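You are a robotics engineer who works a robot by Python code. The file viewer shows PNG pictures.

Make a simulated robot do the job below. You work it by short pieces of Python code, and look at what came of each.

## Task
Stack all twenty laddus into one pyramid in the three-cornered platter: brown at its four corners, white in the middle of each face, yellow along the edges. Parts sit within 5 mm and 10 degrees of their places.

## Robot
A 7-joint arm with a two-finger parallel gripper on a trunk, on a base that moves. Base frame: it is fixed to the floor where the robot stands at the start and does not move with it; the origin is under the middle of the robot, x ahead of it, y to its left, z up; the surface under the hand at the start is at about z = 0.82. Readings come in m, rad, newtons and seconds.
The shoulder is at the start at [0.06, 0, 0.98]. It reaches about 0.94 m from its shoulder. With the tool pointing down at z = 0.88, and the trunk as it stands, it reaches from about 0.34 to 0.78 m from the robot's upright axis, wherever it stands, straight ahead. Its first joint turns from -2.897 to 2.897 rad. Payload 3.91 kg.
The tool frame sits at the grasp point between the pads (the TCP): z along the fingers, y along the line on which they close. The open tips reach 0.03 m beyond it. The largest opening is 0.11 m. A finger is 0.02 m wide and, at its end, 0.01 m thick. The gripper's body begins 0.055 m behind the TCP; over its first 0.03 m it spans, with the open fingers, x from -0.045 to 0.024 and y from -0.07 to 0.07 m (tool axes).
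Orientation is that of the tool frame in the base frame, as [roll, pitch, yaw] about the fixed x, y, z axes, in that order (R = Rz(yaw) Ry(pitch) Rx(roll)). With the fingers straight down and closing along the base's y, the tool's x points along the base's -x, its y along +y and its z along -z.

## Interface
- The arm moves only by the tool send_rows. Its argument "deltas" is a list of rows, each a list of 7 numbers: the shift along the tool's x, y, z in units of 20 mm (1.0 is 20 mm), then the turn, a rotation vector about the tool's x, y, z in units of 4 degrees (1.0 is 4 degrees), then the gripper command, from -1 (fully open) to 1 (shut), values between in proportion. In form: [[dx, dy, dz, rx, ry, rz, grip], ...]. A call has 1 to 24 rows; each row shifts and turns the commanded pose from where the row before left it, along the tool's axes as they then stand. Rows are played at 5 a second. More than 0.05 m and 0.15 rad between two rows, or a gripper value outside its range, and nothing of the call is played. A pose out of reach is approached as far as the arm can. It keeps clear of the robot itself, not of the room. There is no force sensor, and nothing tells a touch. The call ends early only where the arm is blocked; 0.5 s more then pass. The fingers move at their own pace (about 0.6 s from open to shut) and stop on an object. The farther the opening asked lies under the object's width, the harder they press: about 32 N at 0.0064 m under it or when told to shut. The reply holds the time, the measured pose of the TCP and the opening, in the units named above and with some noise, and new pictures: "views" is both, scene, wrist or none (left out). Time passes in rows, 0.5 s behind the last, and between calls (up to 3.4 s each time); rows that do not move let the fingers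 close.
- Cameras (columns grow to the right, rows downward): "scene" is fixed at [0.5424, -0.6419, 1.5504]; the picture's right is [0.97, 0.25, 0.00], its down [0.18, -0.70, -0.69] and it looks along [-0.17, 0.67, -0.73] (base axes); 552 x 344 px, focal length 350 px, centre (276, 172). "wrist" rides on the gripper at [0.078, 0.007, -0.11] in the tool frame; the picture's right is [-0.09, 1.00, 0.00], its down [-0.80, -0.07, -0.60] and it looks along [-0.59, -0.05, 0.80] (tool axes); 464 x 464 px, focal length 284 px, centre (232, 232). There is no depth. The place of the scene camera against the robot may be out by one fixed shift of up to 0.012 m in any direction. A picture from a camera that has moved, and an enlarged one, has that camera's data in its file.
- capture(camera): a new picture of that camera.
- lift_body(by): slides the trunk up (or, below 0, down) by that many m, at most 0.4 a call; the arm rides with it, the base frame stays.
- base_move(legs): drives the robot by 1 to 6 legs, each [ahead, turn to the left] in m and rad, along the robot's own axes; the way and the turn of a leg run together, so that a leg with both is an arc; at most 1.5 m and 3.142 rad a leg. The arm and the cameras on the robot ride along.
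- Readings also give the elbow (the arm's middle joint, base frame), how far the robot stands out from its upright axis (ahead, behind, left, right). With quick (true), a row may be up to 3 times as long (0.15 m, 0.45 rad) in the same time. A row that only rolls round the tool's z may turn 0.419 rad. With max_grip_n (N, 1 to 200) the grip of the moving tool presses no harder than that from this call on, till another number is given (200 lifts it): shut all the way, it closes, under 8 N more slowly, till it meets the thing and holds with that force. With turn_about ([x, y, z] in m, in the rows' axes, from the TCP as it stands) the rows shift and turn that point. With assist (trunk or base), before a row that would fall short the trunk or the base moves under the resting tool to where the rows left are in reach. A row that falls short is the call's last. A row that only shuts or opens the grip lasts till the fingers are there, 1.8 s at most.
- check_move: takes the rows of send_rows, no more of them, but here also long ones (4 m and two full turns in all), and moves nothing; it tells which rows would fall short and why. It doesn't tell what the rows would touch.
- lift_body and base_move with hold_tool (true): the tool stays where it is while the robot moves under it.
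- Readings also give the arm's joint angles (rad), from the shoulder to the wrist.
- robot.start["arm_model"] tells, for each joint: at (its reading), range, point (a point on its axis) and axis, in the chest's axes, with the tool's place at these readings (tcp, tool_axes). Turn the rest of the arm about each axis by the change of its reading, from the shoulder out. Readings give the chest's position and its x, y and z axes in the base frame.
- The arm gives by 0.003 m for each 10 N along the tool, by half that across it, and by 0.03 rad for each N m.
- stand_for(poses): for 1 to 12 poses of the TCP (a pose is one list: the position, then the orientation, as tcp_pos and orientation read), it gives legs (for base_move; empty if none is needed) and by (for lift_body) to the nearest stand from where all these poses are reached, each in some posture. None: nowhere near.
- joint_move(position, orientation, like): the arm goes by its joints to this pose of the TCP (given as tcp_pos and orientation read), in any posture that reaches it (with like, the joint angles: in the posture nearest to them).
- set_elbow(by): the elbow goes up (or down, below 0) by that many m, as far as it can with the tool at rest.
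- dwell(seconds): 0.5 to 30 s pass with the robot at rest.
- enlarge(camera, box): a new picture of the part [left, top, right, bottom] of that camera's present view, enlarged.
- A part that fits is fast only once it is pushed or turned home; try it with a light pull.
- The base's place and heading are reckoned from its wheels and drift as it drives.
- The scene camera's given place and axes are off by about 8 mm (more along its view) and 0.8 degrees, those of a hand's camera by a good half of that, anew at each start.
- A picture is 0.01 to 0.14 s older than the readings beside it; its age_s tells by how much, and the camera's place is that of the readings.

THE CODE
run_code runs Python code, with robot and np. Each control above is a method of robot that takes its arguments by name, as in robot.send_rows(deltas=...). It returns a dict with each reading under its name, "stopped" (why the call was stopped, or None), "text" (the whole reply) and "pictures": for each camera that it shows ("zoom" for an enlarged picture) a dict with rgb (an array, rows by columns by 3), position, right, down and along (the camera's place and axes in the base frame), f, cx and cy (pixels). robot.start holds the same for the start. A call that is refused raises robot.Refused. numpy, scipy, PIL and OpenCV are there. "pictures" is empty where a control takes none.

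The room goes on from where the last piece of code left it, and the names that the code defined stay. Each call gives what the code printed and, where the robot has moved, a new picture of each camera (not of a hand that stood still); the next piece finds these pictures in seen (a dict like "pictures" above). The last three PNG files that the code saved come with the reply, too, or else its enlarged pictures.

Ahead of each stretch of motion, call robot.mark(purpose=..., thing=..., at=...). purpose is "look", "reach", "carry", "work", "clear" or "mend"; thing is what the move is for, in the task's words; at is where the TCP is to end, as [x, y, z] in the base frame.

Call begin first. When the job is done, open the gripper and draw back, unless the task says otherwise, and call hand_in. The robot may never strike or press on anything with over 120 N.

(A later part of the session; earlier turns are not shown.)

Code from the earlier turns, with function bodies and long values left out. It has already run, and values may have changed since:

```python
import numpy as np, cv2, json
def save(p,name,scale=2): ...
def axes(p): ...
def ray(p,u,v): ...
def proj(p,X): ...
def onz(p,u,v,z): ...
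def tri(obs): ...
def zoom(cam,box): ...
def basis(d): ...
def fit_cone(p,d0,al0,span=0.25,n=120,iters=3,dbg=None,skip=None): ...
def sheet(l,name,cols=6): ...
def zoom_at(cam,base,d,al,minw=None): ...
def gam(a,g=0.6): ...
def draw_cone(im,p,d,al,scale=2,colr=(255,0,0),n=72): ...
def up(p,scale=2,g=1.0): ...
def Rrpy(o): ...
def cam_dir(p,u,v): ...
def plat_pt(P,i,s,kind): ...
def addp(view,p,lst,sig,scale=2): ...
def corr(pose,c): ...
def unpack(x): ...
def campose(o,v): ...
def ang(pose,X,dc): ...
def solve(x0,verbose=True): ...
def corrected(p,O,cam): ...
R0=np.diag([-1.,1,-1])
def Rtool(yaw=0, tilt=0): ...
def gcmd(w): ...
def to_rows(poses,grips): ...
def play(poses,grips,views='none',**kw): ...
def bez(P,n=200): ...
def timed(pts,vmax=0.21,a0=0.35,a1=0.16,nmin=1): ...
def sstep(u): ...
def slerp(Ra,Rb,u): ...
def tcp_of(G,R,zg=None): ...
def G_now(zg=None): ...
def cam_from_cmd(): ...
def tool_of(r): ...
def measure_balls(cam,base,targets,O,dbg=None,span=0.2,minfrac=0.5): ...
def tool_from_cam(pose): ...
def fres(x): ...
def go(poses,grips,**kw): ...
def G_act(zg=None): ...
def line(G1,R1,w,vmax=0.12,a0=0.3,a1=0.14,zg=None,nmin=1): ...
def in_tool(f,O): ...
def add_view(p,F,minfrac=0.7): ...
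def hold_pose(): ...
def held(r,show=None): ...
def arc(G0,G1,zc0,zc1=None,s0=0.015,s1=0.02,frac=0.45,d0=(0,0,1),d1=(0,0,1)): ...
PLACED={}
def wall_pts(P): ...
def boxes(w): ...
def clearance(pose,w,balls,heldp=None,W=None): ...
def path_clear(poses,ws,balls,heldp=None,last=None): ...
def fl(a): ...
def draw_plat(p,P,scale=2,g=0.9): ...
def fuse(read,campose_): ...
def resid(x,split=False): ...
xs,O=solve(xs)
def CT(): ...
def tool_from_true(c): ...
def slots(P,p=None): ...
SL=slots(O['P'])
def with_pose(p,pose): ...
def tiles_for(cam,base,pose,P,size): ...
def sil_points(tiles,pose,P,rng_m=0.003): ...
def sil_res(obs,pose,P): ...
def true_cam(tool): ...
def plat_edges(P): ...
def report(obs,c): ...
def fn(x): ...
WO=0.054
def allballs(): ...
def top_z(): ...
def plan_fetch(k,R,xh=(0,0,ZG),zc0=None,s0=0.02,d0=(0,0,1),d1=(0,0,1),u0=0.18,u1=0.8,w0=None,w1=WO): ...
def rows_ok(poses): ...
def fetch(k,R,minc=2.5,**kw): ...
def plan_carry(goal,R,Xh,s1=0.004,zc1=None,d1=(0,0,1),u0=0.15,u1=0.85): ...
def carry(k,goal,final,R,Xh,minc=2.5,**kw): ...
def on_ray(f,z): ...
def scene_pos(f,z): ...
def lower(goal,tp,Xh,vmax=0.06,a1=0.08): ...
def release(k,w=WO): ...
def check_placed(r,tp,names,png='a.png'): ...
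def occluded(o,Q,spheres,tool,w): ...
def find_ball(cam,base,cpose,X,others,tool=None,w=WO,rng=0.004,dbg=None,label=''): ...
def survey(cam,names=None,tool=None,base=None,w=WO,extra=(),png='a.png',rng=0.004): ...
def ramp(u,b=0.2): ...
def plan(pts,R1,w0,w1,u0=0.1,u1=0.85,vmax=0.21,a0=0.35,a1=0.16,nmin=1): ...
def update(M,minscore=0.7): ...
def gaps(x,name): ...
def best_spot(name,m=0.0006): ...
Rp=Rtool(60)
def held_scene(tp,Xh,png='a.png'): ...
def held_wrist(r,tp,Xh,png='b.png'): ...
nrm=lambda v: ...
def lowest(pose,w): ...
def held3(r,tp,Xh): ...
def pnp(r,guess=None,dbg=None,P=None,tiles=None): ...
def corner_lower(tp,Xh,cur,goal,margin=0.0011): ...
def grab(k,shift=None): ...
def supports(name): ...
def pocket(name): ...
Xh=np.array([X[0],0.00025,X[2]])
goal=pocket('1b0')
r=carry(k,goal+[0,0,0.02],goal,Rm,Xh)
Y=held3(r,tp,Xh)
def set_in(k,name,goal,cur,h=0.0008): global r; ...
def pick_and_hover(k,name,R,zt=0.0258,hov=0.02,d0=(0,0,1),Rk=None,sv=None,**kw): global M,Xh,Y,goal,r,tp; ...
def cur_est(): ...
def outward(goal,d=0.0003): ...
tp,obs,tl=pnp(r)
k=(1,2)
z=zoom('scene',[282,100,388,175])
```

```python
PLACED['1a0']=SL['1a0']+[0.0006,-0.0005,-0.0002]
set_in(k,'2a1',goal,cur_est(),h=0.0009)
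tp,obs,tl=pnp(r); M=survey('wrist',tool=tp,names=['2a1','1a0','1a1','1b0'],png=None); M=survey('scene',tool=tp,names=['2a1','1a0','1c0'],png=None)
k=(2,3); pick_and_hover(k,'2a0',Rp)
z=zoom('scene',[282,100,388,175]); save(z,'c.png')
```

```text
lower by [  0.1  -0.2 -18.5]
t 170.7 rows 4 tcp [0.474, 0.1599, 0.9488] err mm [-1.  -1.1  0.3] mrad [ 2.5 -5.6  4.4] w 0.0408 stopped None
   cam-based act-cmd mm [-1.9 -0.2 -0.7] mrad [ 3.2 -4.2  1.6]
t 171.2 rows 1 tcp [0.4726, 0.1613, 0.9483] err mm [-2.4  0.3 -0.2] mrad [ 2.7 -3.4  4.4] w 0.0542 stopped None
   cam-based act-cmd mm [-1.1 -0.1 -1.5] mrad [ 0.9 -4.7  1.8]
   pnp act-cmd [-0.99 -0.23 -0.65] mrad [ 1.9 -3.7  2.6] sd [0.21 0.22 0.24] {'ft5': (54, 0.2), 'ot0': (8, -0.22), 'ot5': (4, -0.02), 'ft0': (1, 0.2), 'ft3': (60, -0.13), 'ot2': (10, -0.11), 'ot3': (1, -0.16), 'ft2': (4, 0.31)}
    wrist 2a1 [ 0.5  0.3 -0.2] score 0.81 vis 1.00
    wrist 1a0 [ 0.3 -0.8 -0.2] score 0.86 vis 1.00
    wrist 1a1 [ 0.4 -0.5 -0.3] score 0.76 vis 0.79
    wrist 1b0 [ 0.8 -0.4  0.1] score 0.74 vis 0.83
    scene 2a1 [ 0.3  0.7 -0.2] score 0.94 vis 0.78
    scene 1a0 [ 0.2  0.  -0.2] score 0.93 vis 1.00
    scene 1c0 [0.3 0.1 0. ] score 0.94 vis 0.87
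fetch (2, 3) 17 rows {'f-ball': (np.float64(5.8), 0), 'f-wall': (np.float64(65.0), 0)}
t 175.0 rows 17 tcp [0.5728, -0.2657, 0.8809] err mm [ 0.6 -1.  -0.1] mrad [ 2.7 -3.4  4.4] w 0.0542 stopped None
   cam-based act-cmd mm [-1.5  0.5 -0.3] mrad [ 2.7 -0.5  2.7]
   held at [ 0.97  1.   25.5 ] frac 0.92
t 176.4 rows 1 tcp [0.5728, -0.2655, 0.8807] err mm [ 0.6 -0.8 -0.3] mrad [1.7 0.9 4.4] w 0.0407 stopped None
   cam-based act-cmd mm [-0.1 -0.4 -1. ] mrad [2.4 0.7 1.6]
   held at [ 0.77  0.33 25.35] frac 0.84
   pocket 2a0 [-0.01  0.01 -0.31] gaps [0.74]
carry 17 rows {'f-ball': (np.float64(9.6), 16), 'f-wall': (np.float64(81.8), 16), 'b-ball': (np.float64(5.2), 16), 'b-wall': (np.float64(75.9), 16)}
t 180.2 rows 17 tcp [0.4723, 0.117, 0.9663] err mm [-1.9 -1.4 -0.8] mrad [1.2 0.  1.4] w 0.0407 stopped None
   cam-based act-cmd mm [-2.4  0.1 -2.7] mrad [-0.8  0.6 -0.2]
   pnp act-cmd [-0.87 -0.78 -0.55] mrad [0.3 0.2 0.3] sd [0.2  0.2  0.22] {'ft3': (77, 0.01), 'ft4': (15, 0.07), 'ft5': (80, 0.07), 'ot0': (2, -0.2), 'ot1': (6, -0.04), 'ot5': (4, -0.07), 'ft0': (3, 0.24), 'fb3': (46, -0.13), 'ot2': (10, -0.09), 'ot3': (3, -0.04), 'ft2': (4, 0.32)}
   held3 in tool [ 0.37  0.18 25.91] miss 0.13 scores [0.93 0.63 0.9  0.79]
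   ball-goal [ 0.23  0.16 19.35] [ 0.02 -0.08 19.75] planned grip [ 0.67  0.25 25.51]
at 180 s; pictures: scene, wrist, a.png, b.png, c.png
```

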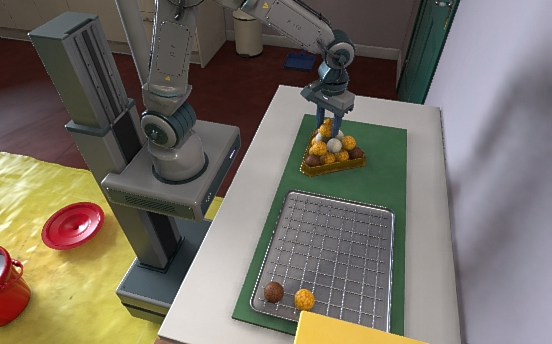

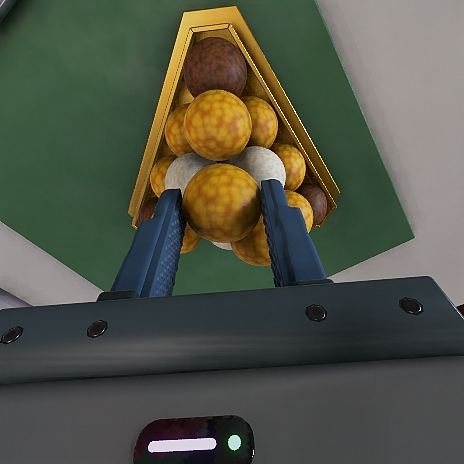

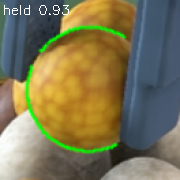

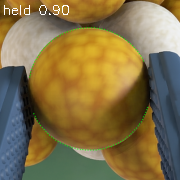

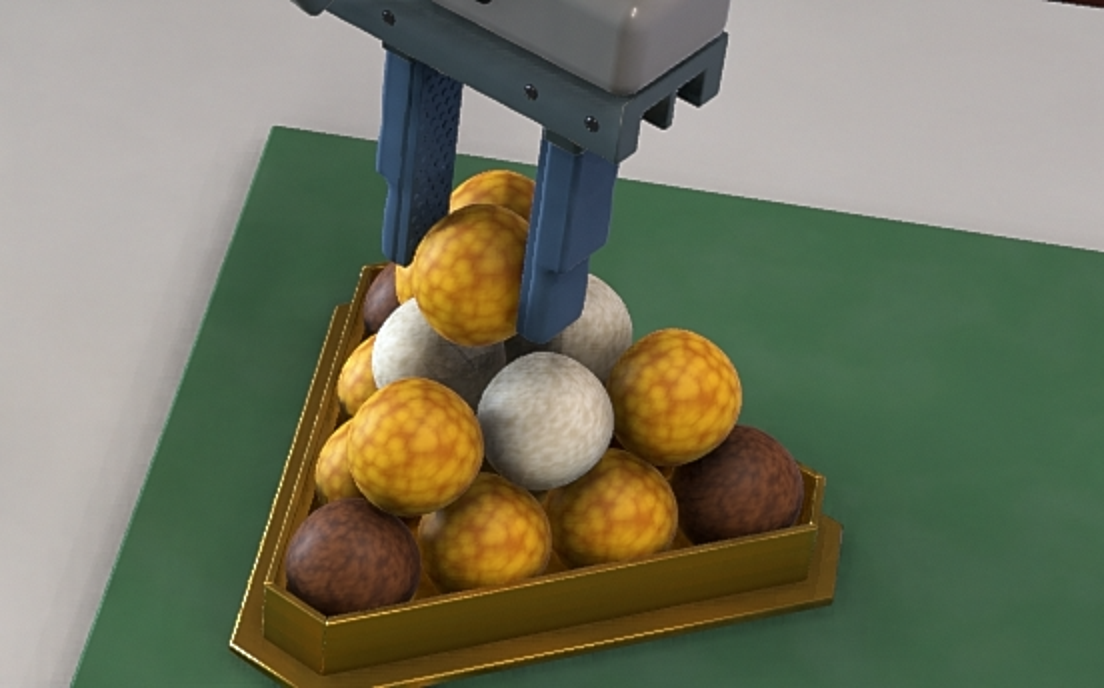

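```python
set_in(k,'2a0',goal+[0.0002,-0.0002,0],cur_est(),h=0.0009)
tp,obs,tl=pnp(r); M=survey('wrist',tool=tp,names=['2a0','1a0'],png=None); M=survey('scene',tool=tp,names=['2a0','2a1','1a0','1c0'],png=None)
k=(1,4); pick_and_hover(k,'2b0',R0)
z=zoom('scene',[282,100,388,175]); save(z,'c.png')
```

```text
lower by [  0.1  -0.3 -18.6]
t 181.2 rows 4 tcp [0.474, 0.1176, 0.9477] err mm [-0.3 -0.6 -0.8] mrad [ 0.6 -1.   1.4] w 0.0407 stopped None
   cam-based act-cmd mm [-1.5 -0.4  0. ] mrad [ 0.1 -1.4  2.3]
t 181.8 rows 1 tcp [0.4738, 0.1172, 0.9478] err mm [-0.5 -1.  -0.7] mrad [1.2 0.  1.4] w 0.0537 stopped None
   cam-based act-cmd mm [-1.9 -1.  -0.2] mrad [-0.6 -0.8 -0.5]
   pnp act-cmd [-0.67 -1.26 -0.49] mrad [ 0.3 -0.2  0. ] sd [0.18 0.21 0.27] {'ft3': (77, 0.0), 'ft4': (15, -0.01), 'ft5': (81, -0.01), 'ot1': (2, -0.55), 'ft0': (1, 0.23), 'ot2': (9, -0.11), 'ot3': (3, 0.06), 'ft2': (4, 0.32), 'fb3': (10, -0.16)}
    wrist 2a0 [ 0.1 -0.1 -0.3] score 0.77 vis 1.00
    wrist 1a0 [ 0.3 -0.7 -0.2] score 0.82 vis 0.80
    scene 2a0 [-0.3  1.6 -0.3] score 0.90 vis 0.78
    scene 1a0 [ 0.3  0.  -0.2] score 0.92 vis 0.91
    scene 1c0 [0.4 0.1 0. ] score 0.93 vis 0.87
fetch (1, 4) 17 rows {'f-ball': (np.float64(6.0), 0), 'f-wall': (np.float64(64.9), 0)}
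t 185.6 rows 17 tcp [0.5077, -0.3294, 0.8797] err mm [-0.3 -1.  -1.3] mrad [ 3.6  2.  -0.6] w 0.0537 stopped None
   cam-based act-cmd mm [ 0.3  0.6 -1. ] mrad [ 1.2  2.6 -1.5]
   held at [ 1.69  0.31 25.65] frac 0.73
t 187.0 rows 1 tcp [0.5087, -0.3302, 0.8805] err mm [ 0.7 -1.8 -0.5] mrad [ 4.6 -2.   0.6] w 0.0411 stopped None
   cam-based act-cmd mm [ 0.6 -0.6 -2.1] mrad [ 3.6 -0.7 -2.7]
   held at [ 3.32 -0.03 23.72] frac 0.72
   pocket 2b0 [0.32 0.26 0.01] gaps [0.55, 1.04]
carry 19 rows {'f-ball': (np.float64(12.0), 18), 'f-wall': (np.float64(80.8), 18), 'b-ball': (np.float64(5.1), 18), 'b-wall': (np.float64(76.0), 18)}
t 191.1 rows 19 tcp [0.5139, 0.1379, 0.967] err mm [ 0.3 -1.1  0.6] mrad [ 4.6 -2.   0.6] w 0.0411 stopped None
   cam-based act-cmd mm [-1.6 -0.7  0.3] mrad [ 3.3 -1.  -1. ]
   pnp act-cmd [-0.24 -1.45  1.12] mrad [ 3.6 -1.5 -0.5] sd [0.25 0.24 0.28] {'ot4': (10, 0.01), 'ot5': (36, 0.08), 'ft4': (15, 0.1), 'ft1': (90, 0.15), 'ft2': (9, -0.13)}
   held3 in tool [ 1.57  0.06 26.22] miss 0.24 scores [0.99 0.6  0.84 0.79]
   ball-goal [ 2.01 -0.85 19.64] [ 0.7  -0.66 21.41] planned grip [ 2.88  0.25 24.45]
at 191 s; pictures: scene, wrist, a.png, b.png, c.png
```

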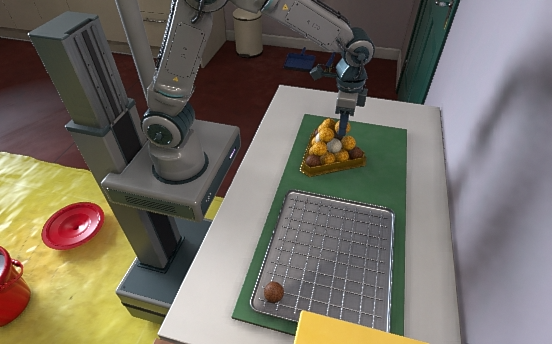

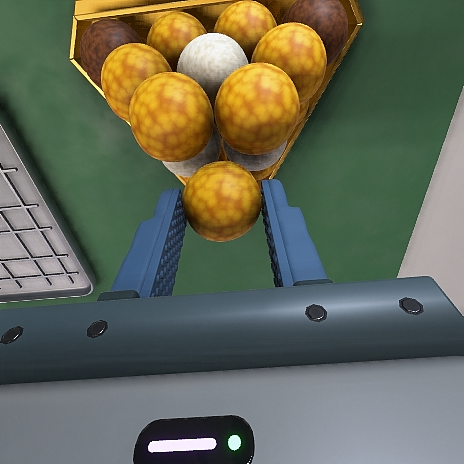

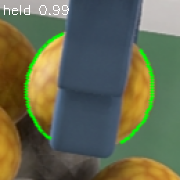

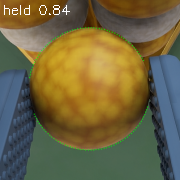

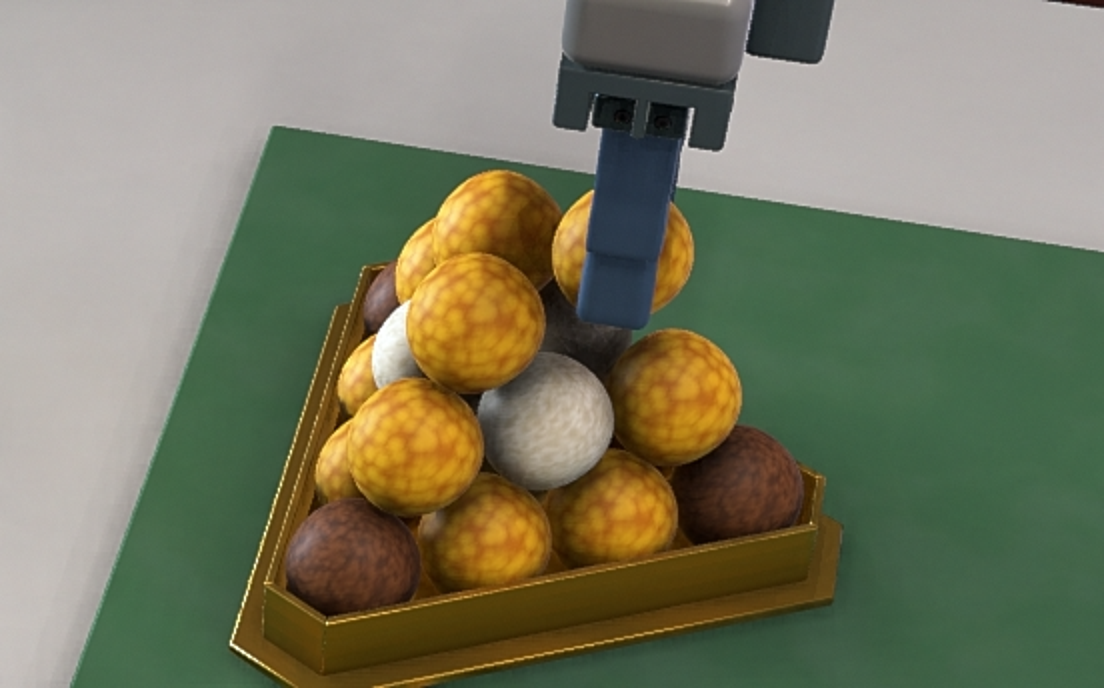

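```python
set_in(k,'2b0',outward(goal,0.0002),0.85*Y+0.15*(tp[0]+tp[1]@Xh),h=0.0009)
tp,obs,tl=pnp(r); M=survey('wrist',tool=tp,names=['2a0','2a1','2b0'],png=None); M=survey('scene',tool=tp,names=['2a0','2a1','2b0','1a0','1c0'],png=None)
k=(0,4); pick_and_hover(k,'3a0',R0)
z=zoom('scene',[278,92,392,175]); save(z,'c.png')
```

```text
lower by [ -1.6   0.8 -19. ]
t 192.1 rows 4 tcp [0.5125, 0.139, 0.9481] err mm [ 0.5 -0.9  0.7] mrad [ 4.6 -2.   0.6] w 0.0411 stopped None
   cam-based act-cmd mm [-2.4 -0.8  1.1] mrad [ 3.2  0.  -1.2]
t 192.6 rows 1 tcp [0.5115, 0.1388, 0.9477] err mm [-0.5 -1.1  0.3] mrad [4.6 0.  0.6] w 0.0542 stopped None
   cam-based act-cmd mm [-0.4 -1.3 -0.2] mrad [ 4.3  0.5 -1.3]
   pnp act-cmd [-0.24 -1.66 -0.65] mrad [ 4.1  0.6 -0.2] sd [0.24 0.21 0.24] {'ot4': (10, -0.1), 'ot5': (20, 0.31), 'ft4': (4, 0.31), 'ot1': (86, 0.11), 'ft1': (92, 0.15), 'ot0': (10, -1.29), 'ft2': (6, -0.14)}
    wrist 2a0 [-0.4 -0.1 -0.3] score 0.86 vis 0.95
    wrist 2a1 [-0.   0.1 -0.2] score 0.78 vis 1.00
    wrist 2b0 [0.4 0.1 0. ] score 0.86 vis 0.78
    scene 2a0 [-0.   1.2 -0.3] score 0.91 vis 1.00
    scene 2a1 [ 0.2  2.3 -0.2] score 0.90 vis 0.40
    scene 2b0 [0.  1.1 0. ] score 0.95 vis 0.48
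    scene 1a0 [ 0.2 -0.1 -0.2] score 0.92 vis 0.91
    scene 1c0 [0.1 0.1 0. ] score 0.92 vis 0.65
fetch (0, 4) 17 rows {'f-ball': (np.float64(5.6), 0), 'f-wall': (np.float64(63.8), 0)}
t 196.4 rows 17 tcp [0.445, -0.3296, 0.8802] err mm [ 0.9 -1.3 -0.8] mrad [4.6 0.  0.6] w 0.0542 stopped None
   cam-based act-cmd mm [-1.1 -1.2 -1.9] mrad [ 4.6  0.4 -0.2]
   held at [ 1.27  0.51 25.96] frac 0.79
t 197.8 rows 1 tcp [0.4447, -0.33, 0.8805] err mm [ 0.6 -1.7 -0.5] mrad [5.6 0.  0.6] w 0.0409 stopped None
   cam-based act-cmd mm [-0.4 -2.4 -0.5] mrad [ 2.9  1.5 -1.2]
   held at [ 2.81 -0.02 23.18] frac 0.64
   pocket 3a0 [ 0.14 -0.23 -0.26] gaps []
carry 19 rows {'f-ball': (np.float64(27.1), 18), 'f-wall': (np.float64(115.5), 18), 'b-ball': (np.float64(17.3), 18), 'b-wall': (np.float64(111.3), 18)}
t 202.0 rows 19 tcp [0.4872, 0.1385, 0.9991] err mm [-1.1 -0.1 -0.3] mrad [5.6 0.  0.6] w 0.0409 stopped None
   cam-based act-cmd mm [-2.3 -0.8 -0.9] mrad [ 4.8  1.5 -0.4]
   pnp act-cmd [-0.06 -1.34 -0.27] mrad [ 4.6  0.4 -0.1] sd [0.25 0.29 0.3 ] {'ot5': (32, -0.15), 'ft3': (75, -0.1), 'ft4': (15, 0.21), 'ft5': (1, 0.25), 'fb3': (74, -0.04), 'ft1': (54, 0.08), 'ft2': (15, -0.12)}
   held3 in tool [ 0.94  0.23 25.73] miss 0.1 scores [0.97 0.58 0.81 0.79]
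   ball-goal [ 2.14 -0.55 18.4 ] [ 0.83 -0.53 20.03] planned grip [ 2.26  0.25 24.1 ]
at 202 s; pictures: scene, wrist, a.png, b.png, c.png
```

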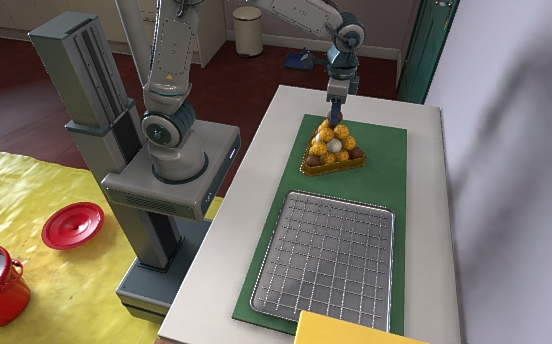

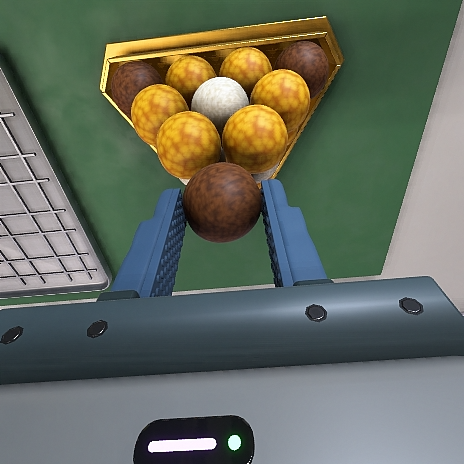

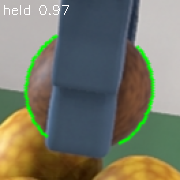

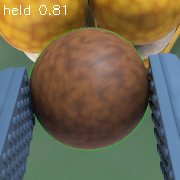

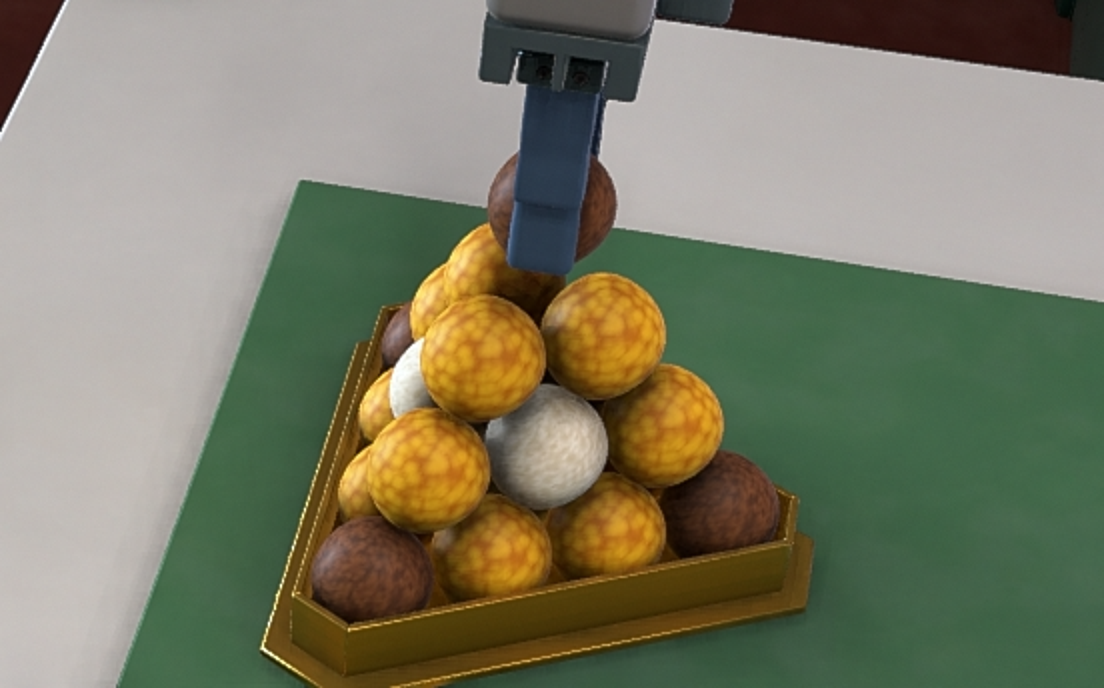

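```python
set_in(k,'3a0',goal+[0,0.0003,0],0.85*Y+0.15*(tp[0]+tp[1]@Xh),h=0.0015)
G0=G_now(); G1=G0+[-0.03,0,0.14]
pts=np.vstack([bez([G0,G0+[0,0,0.035]],10),bez([G0+[0,0,0.035],G0+[0,0,0.09],G1],40)])
poses,ws=plan(pts,R0,WO,0.11,0.1,0.9,vmax=0.15)
c=path_clear(poses,ws,allballs()); print(c); assert min(v for v,_ in c.values())>3
robot.mark(purpose='clear',thing='pyramid of laddus',at=fl(poses[-1][0]))
r=go(poses,[gcmd(w) for w in ws])
tp,obs,tl=pnp(r)
M=survey('scene',png=None); M2=survey('wrist',tool=tp,w=0.11,png=None)
z=zoom('scene',[278,92,392,175]); save(z,'a.png')
pw=r['pictures']['wrist']; c=proj(with_pose(pw,true_cam(tp)),SL['1a1']); z=zoom('wrist',[c[0]-100,max(0,c[1]-80),c[0]+100,max(0,c[1]-80)+200]); save(z,'b.png')
```

```text
lower by [ -1.9   0.8 -17.1]
t 202.9 rows 4 tcp [0.4871, 0.1388, 0.9839] err mm [ 0.7 -0.7  1.6] mrad [5.6 0.  0.6] w 0.0409 stopped None
   cam-based act-cmd mm [-1.4  0.1  0.6] mrad [ 5.8  1.2 -0.6]
t 203.5 rows 1 tcp [0.486, 0.1375, 0.9822] err mm [-0.4 -2.  -0.1] mrad [4.6 0.  0.6] w 0.0539 stopped None
   cam-based act-cmd mm [-1.4 -0.1 -0. ] mrad [ 5.7  2.2 -0.6]
{'f-ball': (np.float64(5.9), 0), 'f-wall': (np.float64(99.8), 0)}
t 205.8 rows 9 tcp [0.4551, 0.1378, 1.1237] err mm [-1.3 -1.7  1.4] mrad [ 7.6 -6.  -1.6] w 0.1089 stopped None
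   cam-based act-cmd mm [-2.7 -1.5 -0.2] mrad [ 8.  -2.2 -1.8]
   pnp act-cmd [-0.37 -1.84 -0.37] mrad [ 7.5 -4.6 -1.8] sd [0.41 0.36 0.41] {'ot1': (2, -0.23), 'ft0': (1, -0.08), 'ft1': (78, 0.03), 'ft4': (14, -0.19), 'ft5': (74, 0.08), 'fb3': (81, 0.02), 'ft2': (15, -0.05)}
    scene 0a1 [0.8 1.4 0. ] score 0.97 vis 0.23
    scene 0b0 [0.7 0.1 0. ] score 0.85 vis 0.35
    scene 0c0 [ 0.7 -0.1  0. ] score 0.91 vis 0.31
    scene 0a2 [-0.1  2.   0. ] score 0.98 vis 0.22
    scene 0a0 [-0.2  0.1  0. ] score 0.96 vis 0.52
    scene 0d0 [ 0.9 -0.1  0. ] score 0.97 vis 0.40
    scene 0a3 [ 0.  -1.2  0. ] score 0.98 vis 0.21
    scene 1b0 [0.2 0.1 0.1] score 0.96 vis 0.62
    scene 1a1 [ 0.2  0.4 -0.3] score 1.00 vis 0.23
    scene 1a2 [-0.1 -0.4  0. ] score 1.00 vis 0.23
    scene 1c0 [0.1 0.1 0. ] score 0.92 vis 0.68
    scene 1a0 [ 0.3  0.  -0.2] score 0.92 vis 0.91
    scene 2a1 [ 0.2  2.4 -0.2] score 0.82 vis 0.22
    scene 2a0 [ 0.1  1.3 -0.3] score 0.92 vis 0.92
    scene 2b0 [-0.2  1.1  0. ] score 0.96 vis 0.71
    scene 3a0 [-0.3  1.  -0.3] score 0.95 vis 1.00
    wrist 0a1 [ 0.7 -0.5  0. ] score 0.84 vis 0.44
    wrist 0c1 [0.6 0.6 0. ] score 0.90 vis 0.20
    wrist 0a2 [-0.5 -0.2  0. ] score 0.89 vis 0.33
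    wrist 0a0 [ 0.3 -0.5  0. ] score 0.90 vis 0.57
    wrist 0d0 [0.9 0.1 0. ] score 0.98 vis 0.41
    wrist 0a3 [ 0.  -0.1  0. ] score 0.94 vis 0.58
    wrist 1b1 [0.9 0.4 0. ] score 1.00 vis 0.22
    wrist 1a1 [ 0.3  0.  -0.3] score 1.00 vis 0.47
    wrist 1a2 [0.2 0.  0. ] score 0.94 vis 0.69
    wrist 1c0 [ 1.  -0.2  0. ] score 0.97 vis 0.41
    wrist 1a0 [ 0.2 -0.8 -0.2] score 0.89 vis 0.69
    wrist 2a1 [ 0.7 -0.1 -0.2] score 0.94 vis 0.73
    wrist 2a0 [ 0.3 -0.5 -0.3] score 0.84 vis 0.70
    wrist 2b0 [ 1.2 -0.1  0. ] score 0.79 vis 0.44
    wrist 3a0 [ 0.5 -0.5 -0.3] score 0.78 vis 1.00
at 206 s; pictures: scene, wrist, a.png, b.png
```

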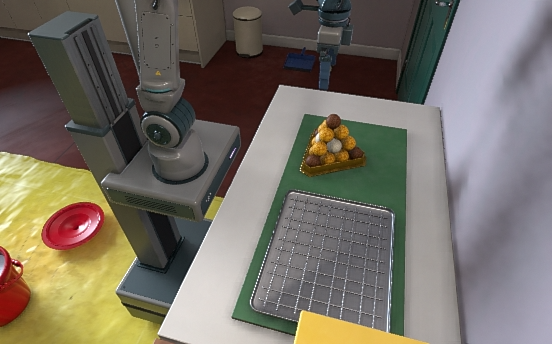

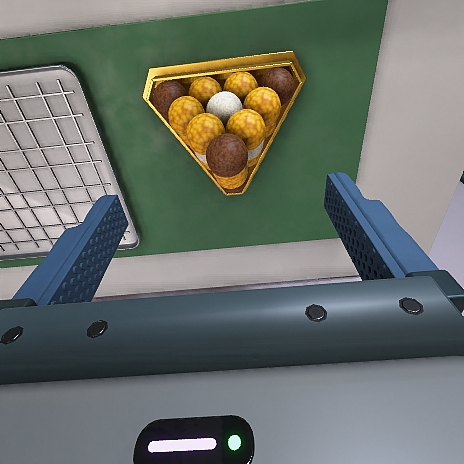

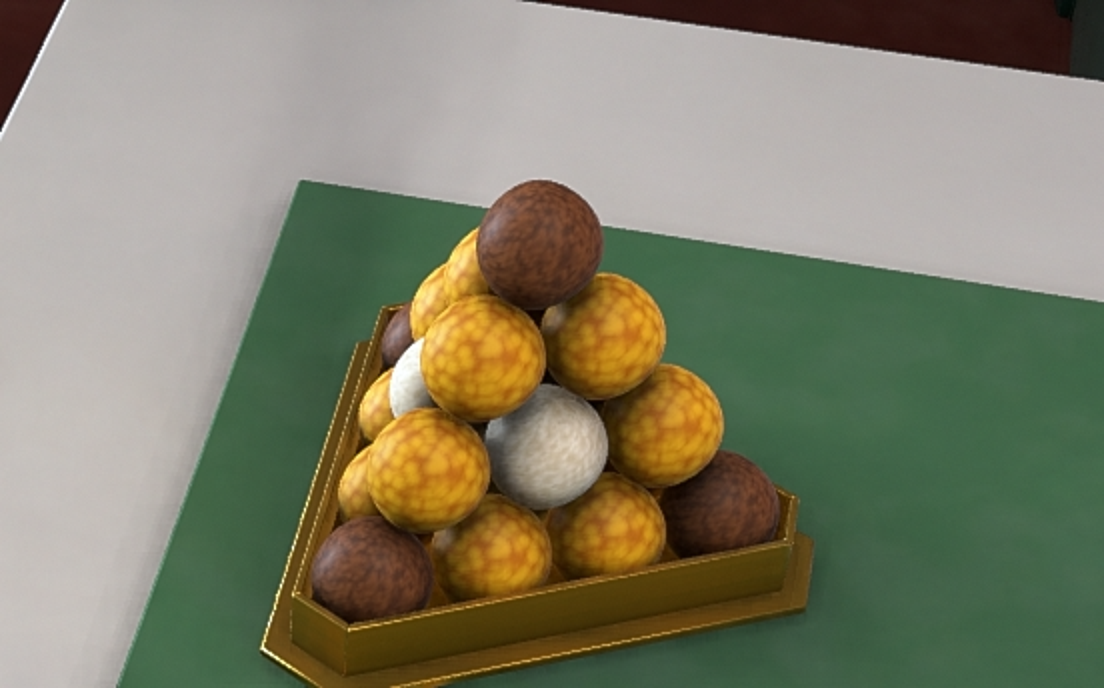

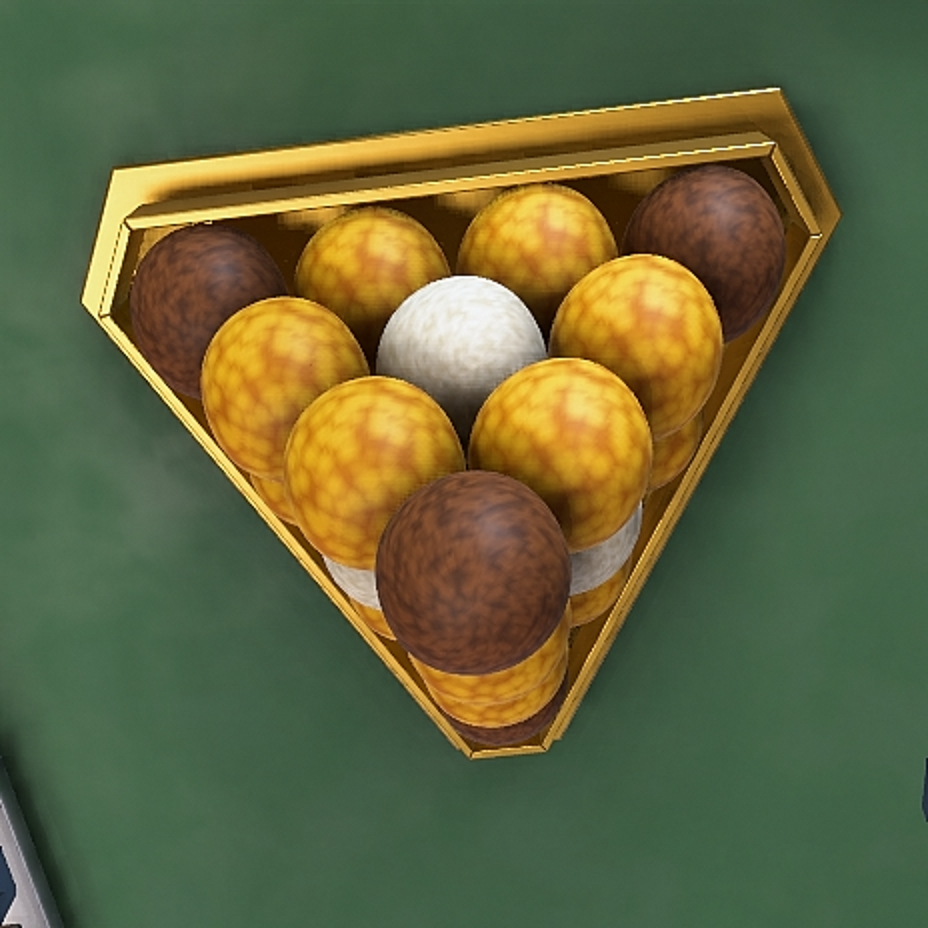

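Request:
hand_in()

```text
Handed in.
```

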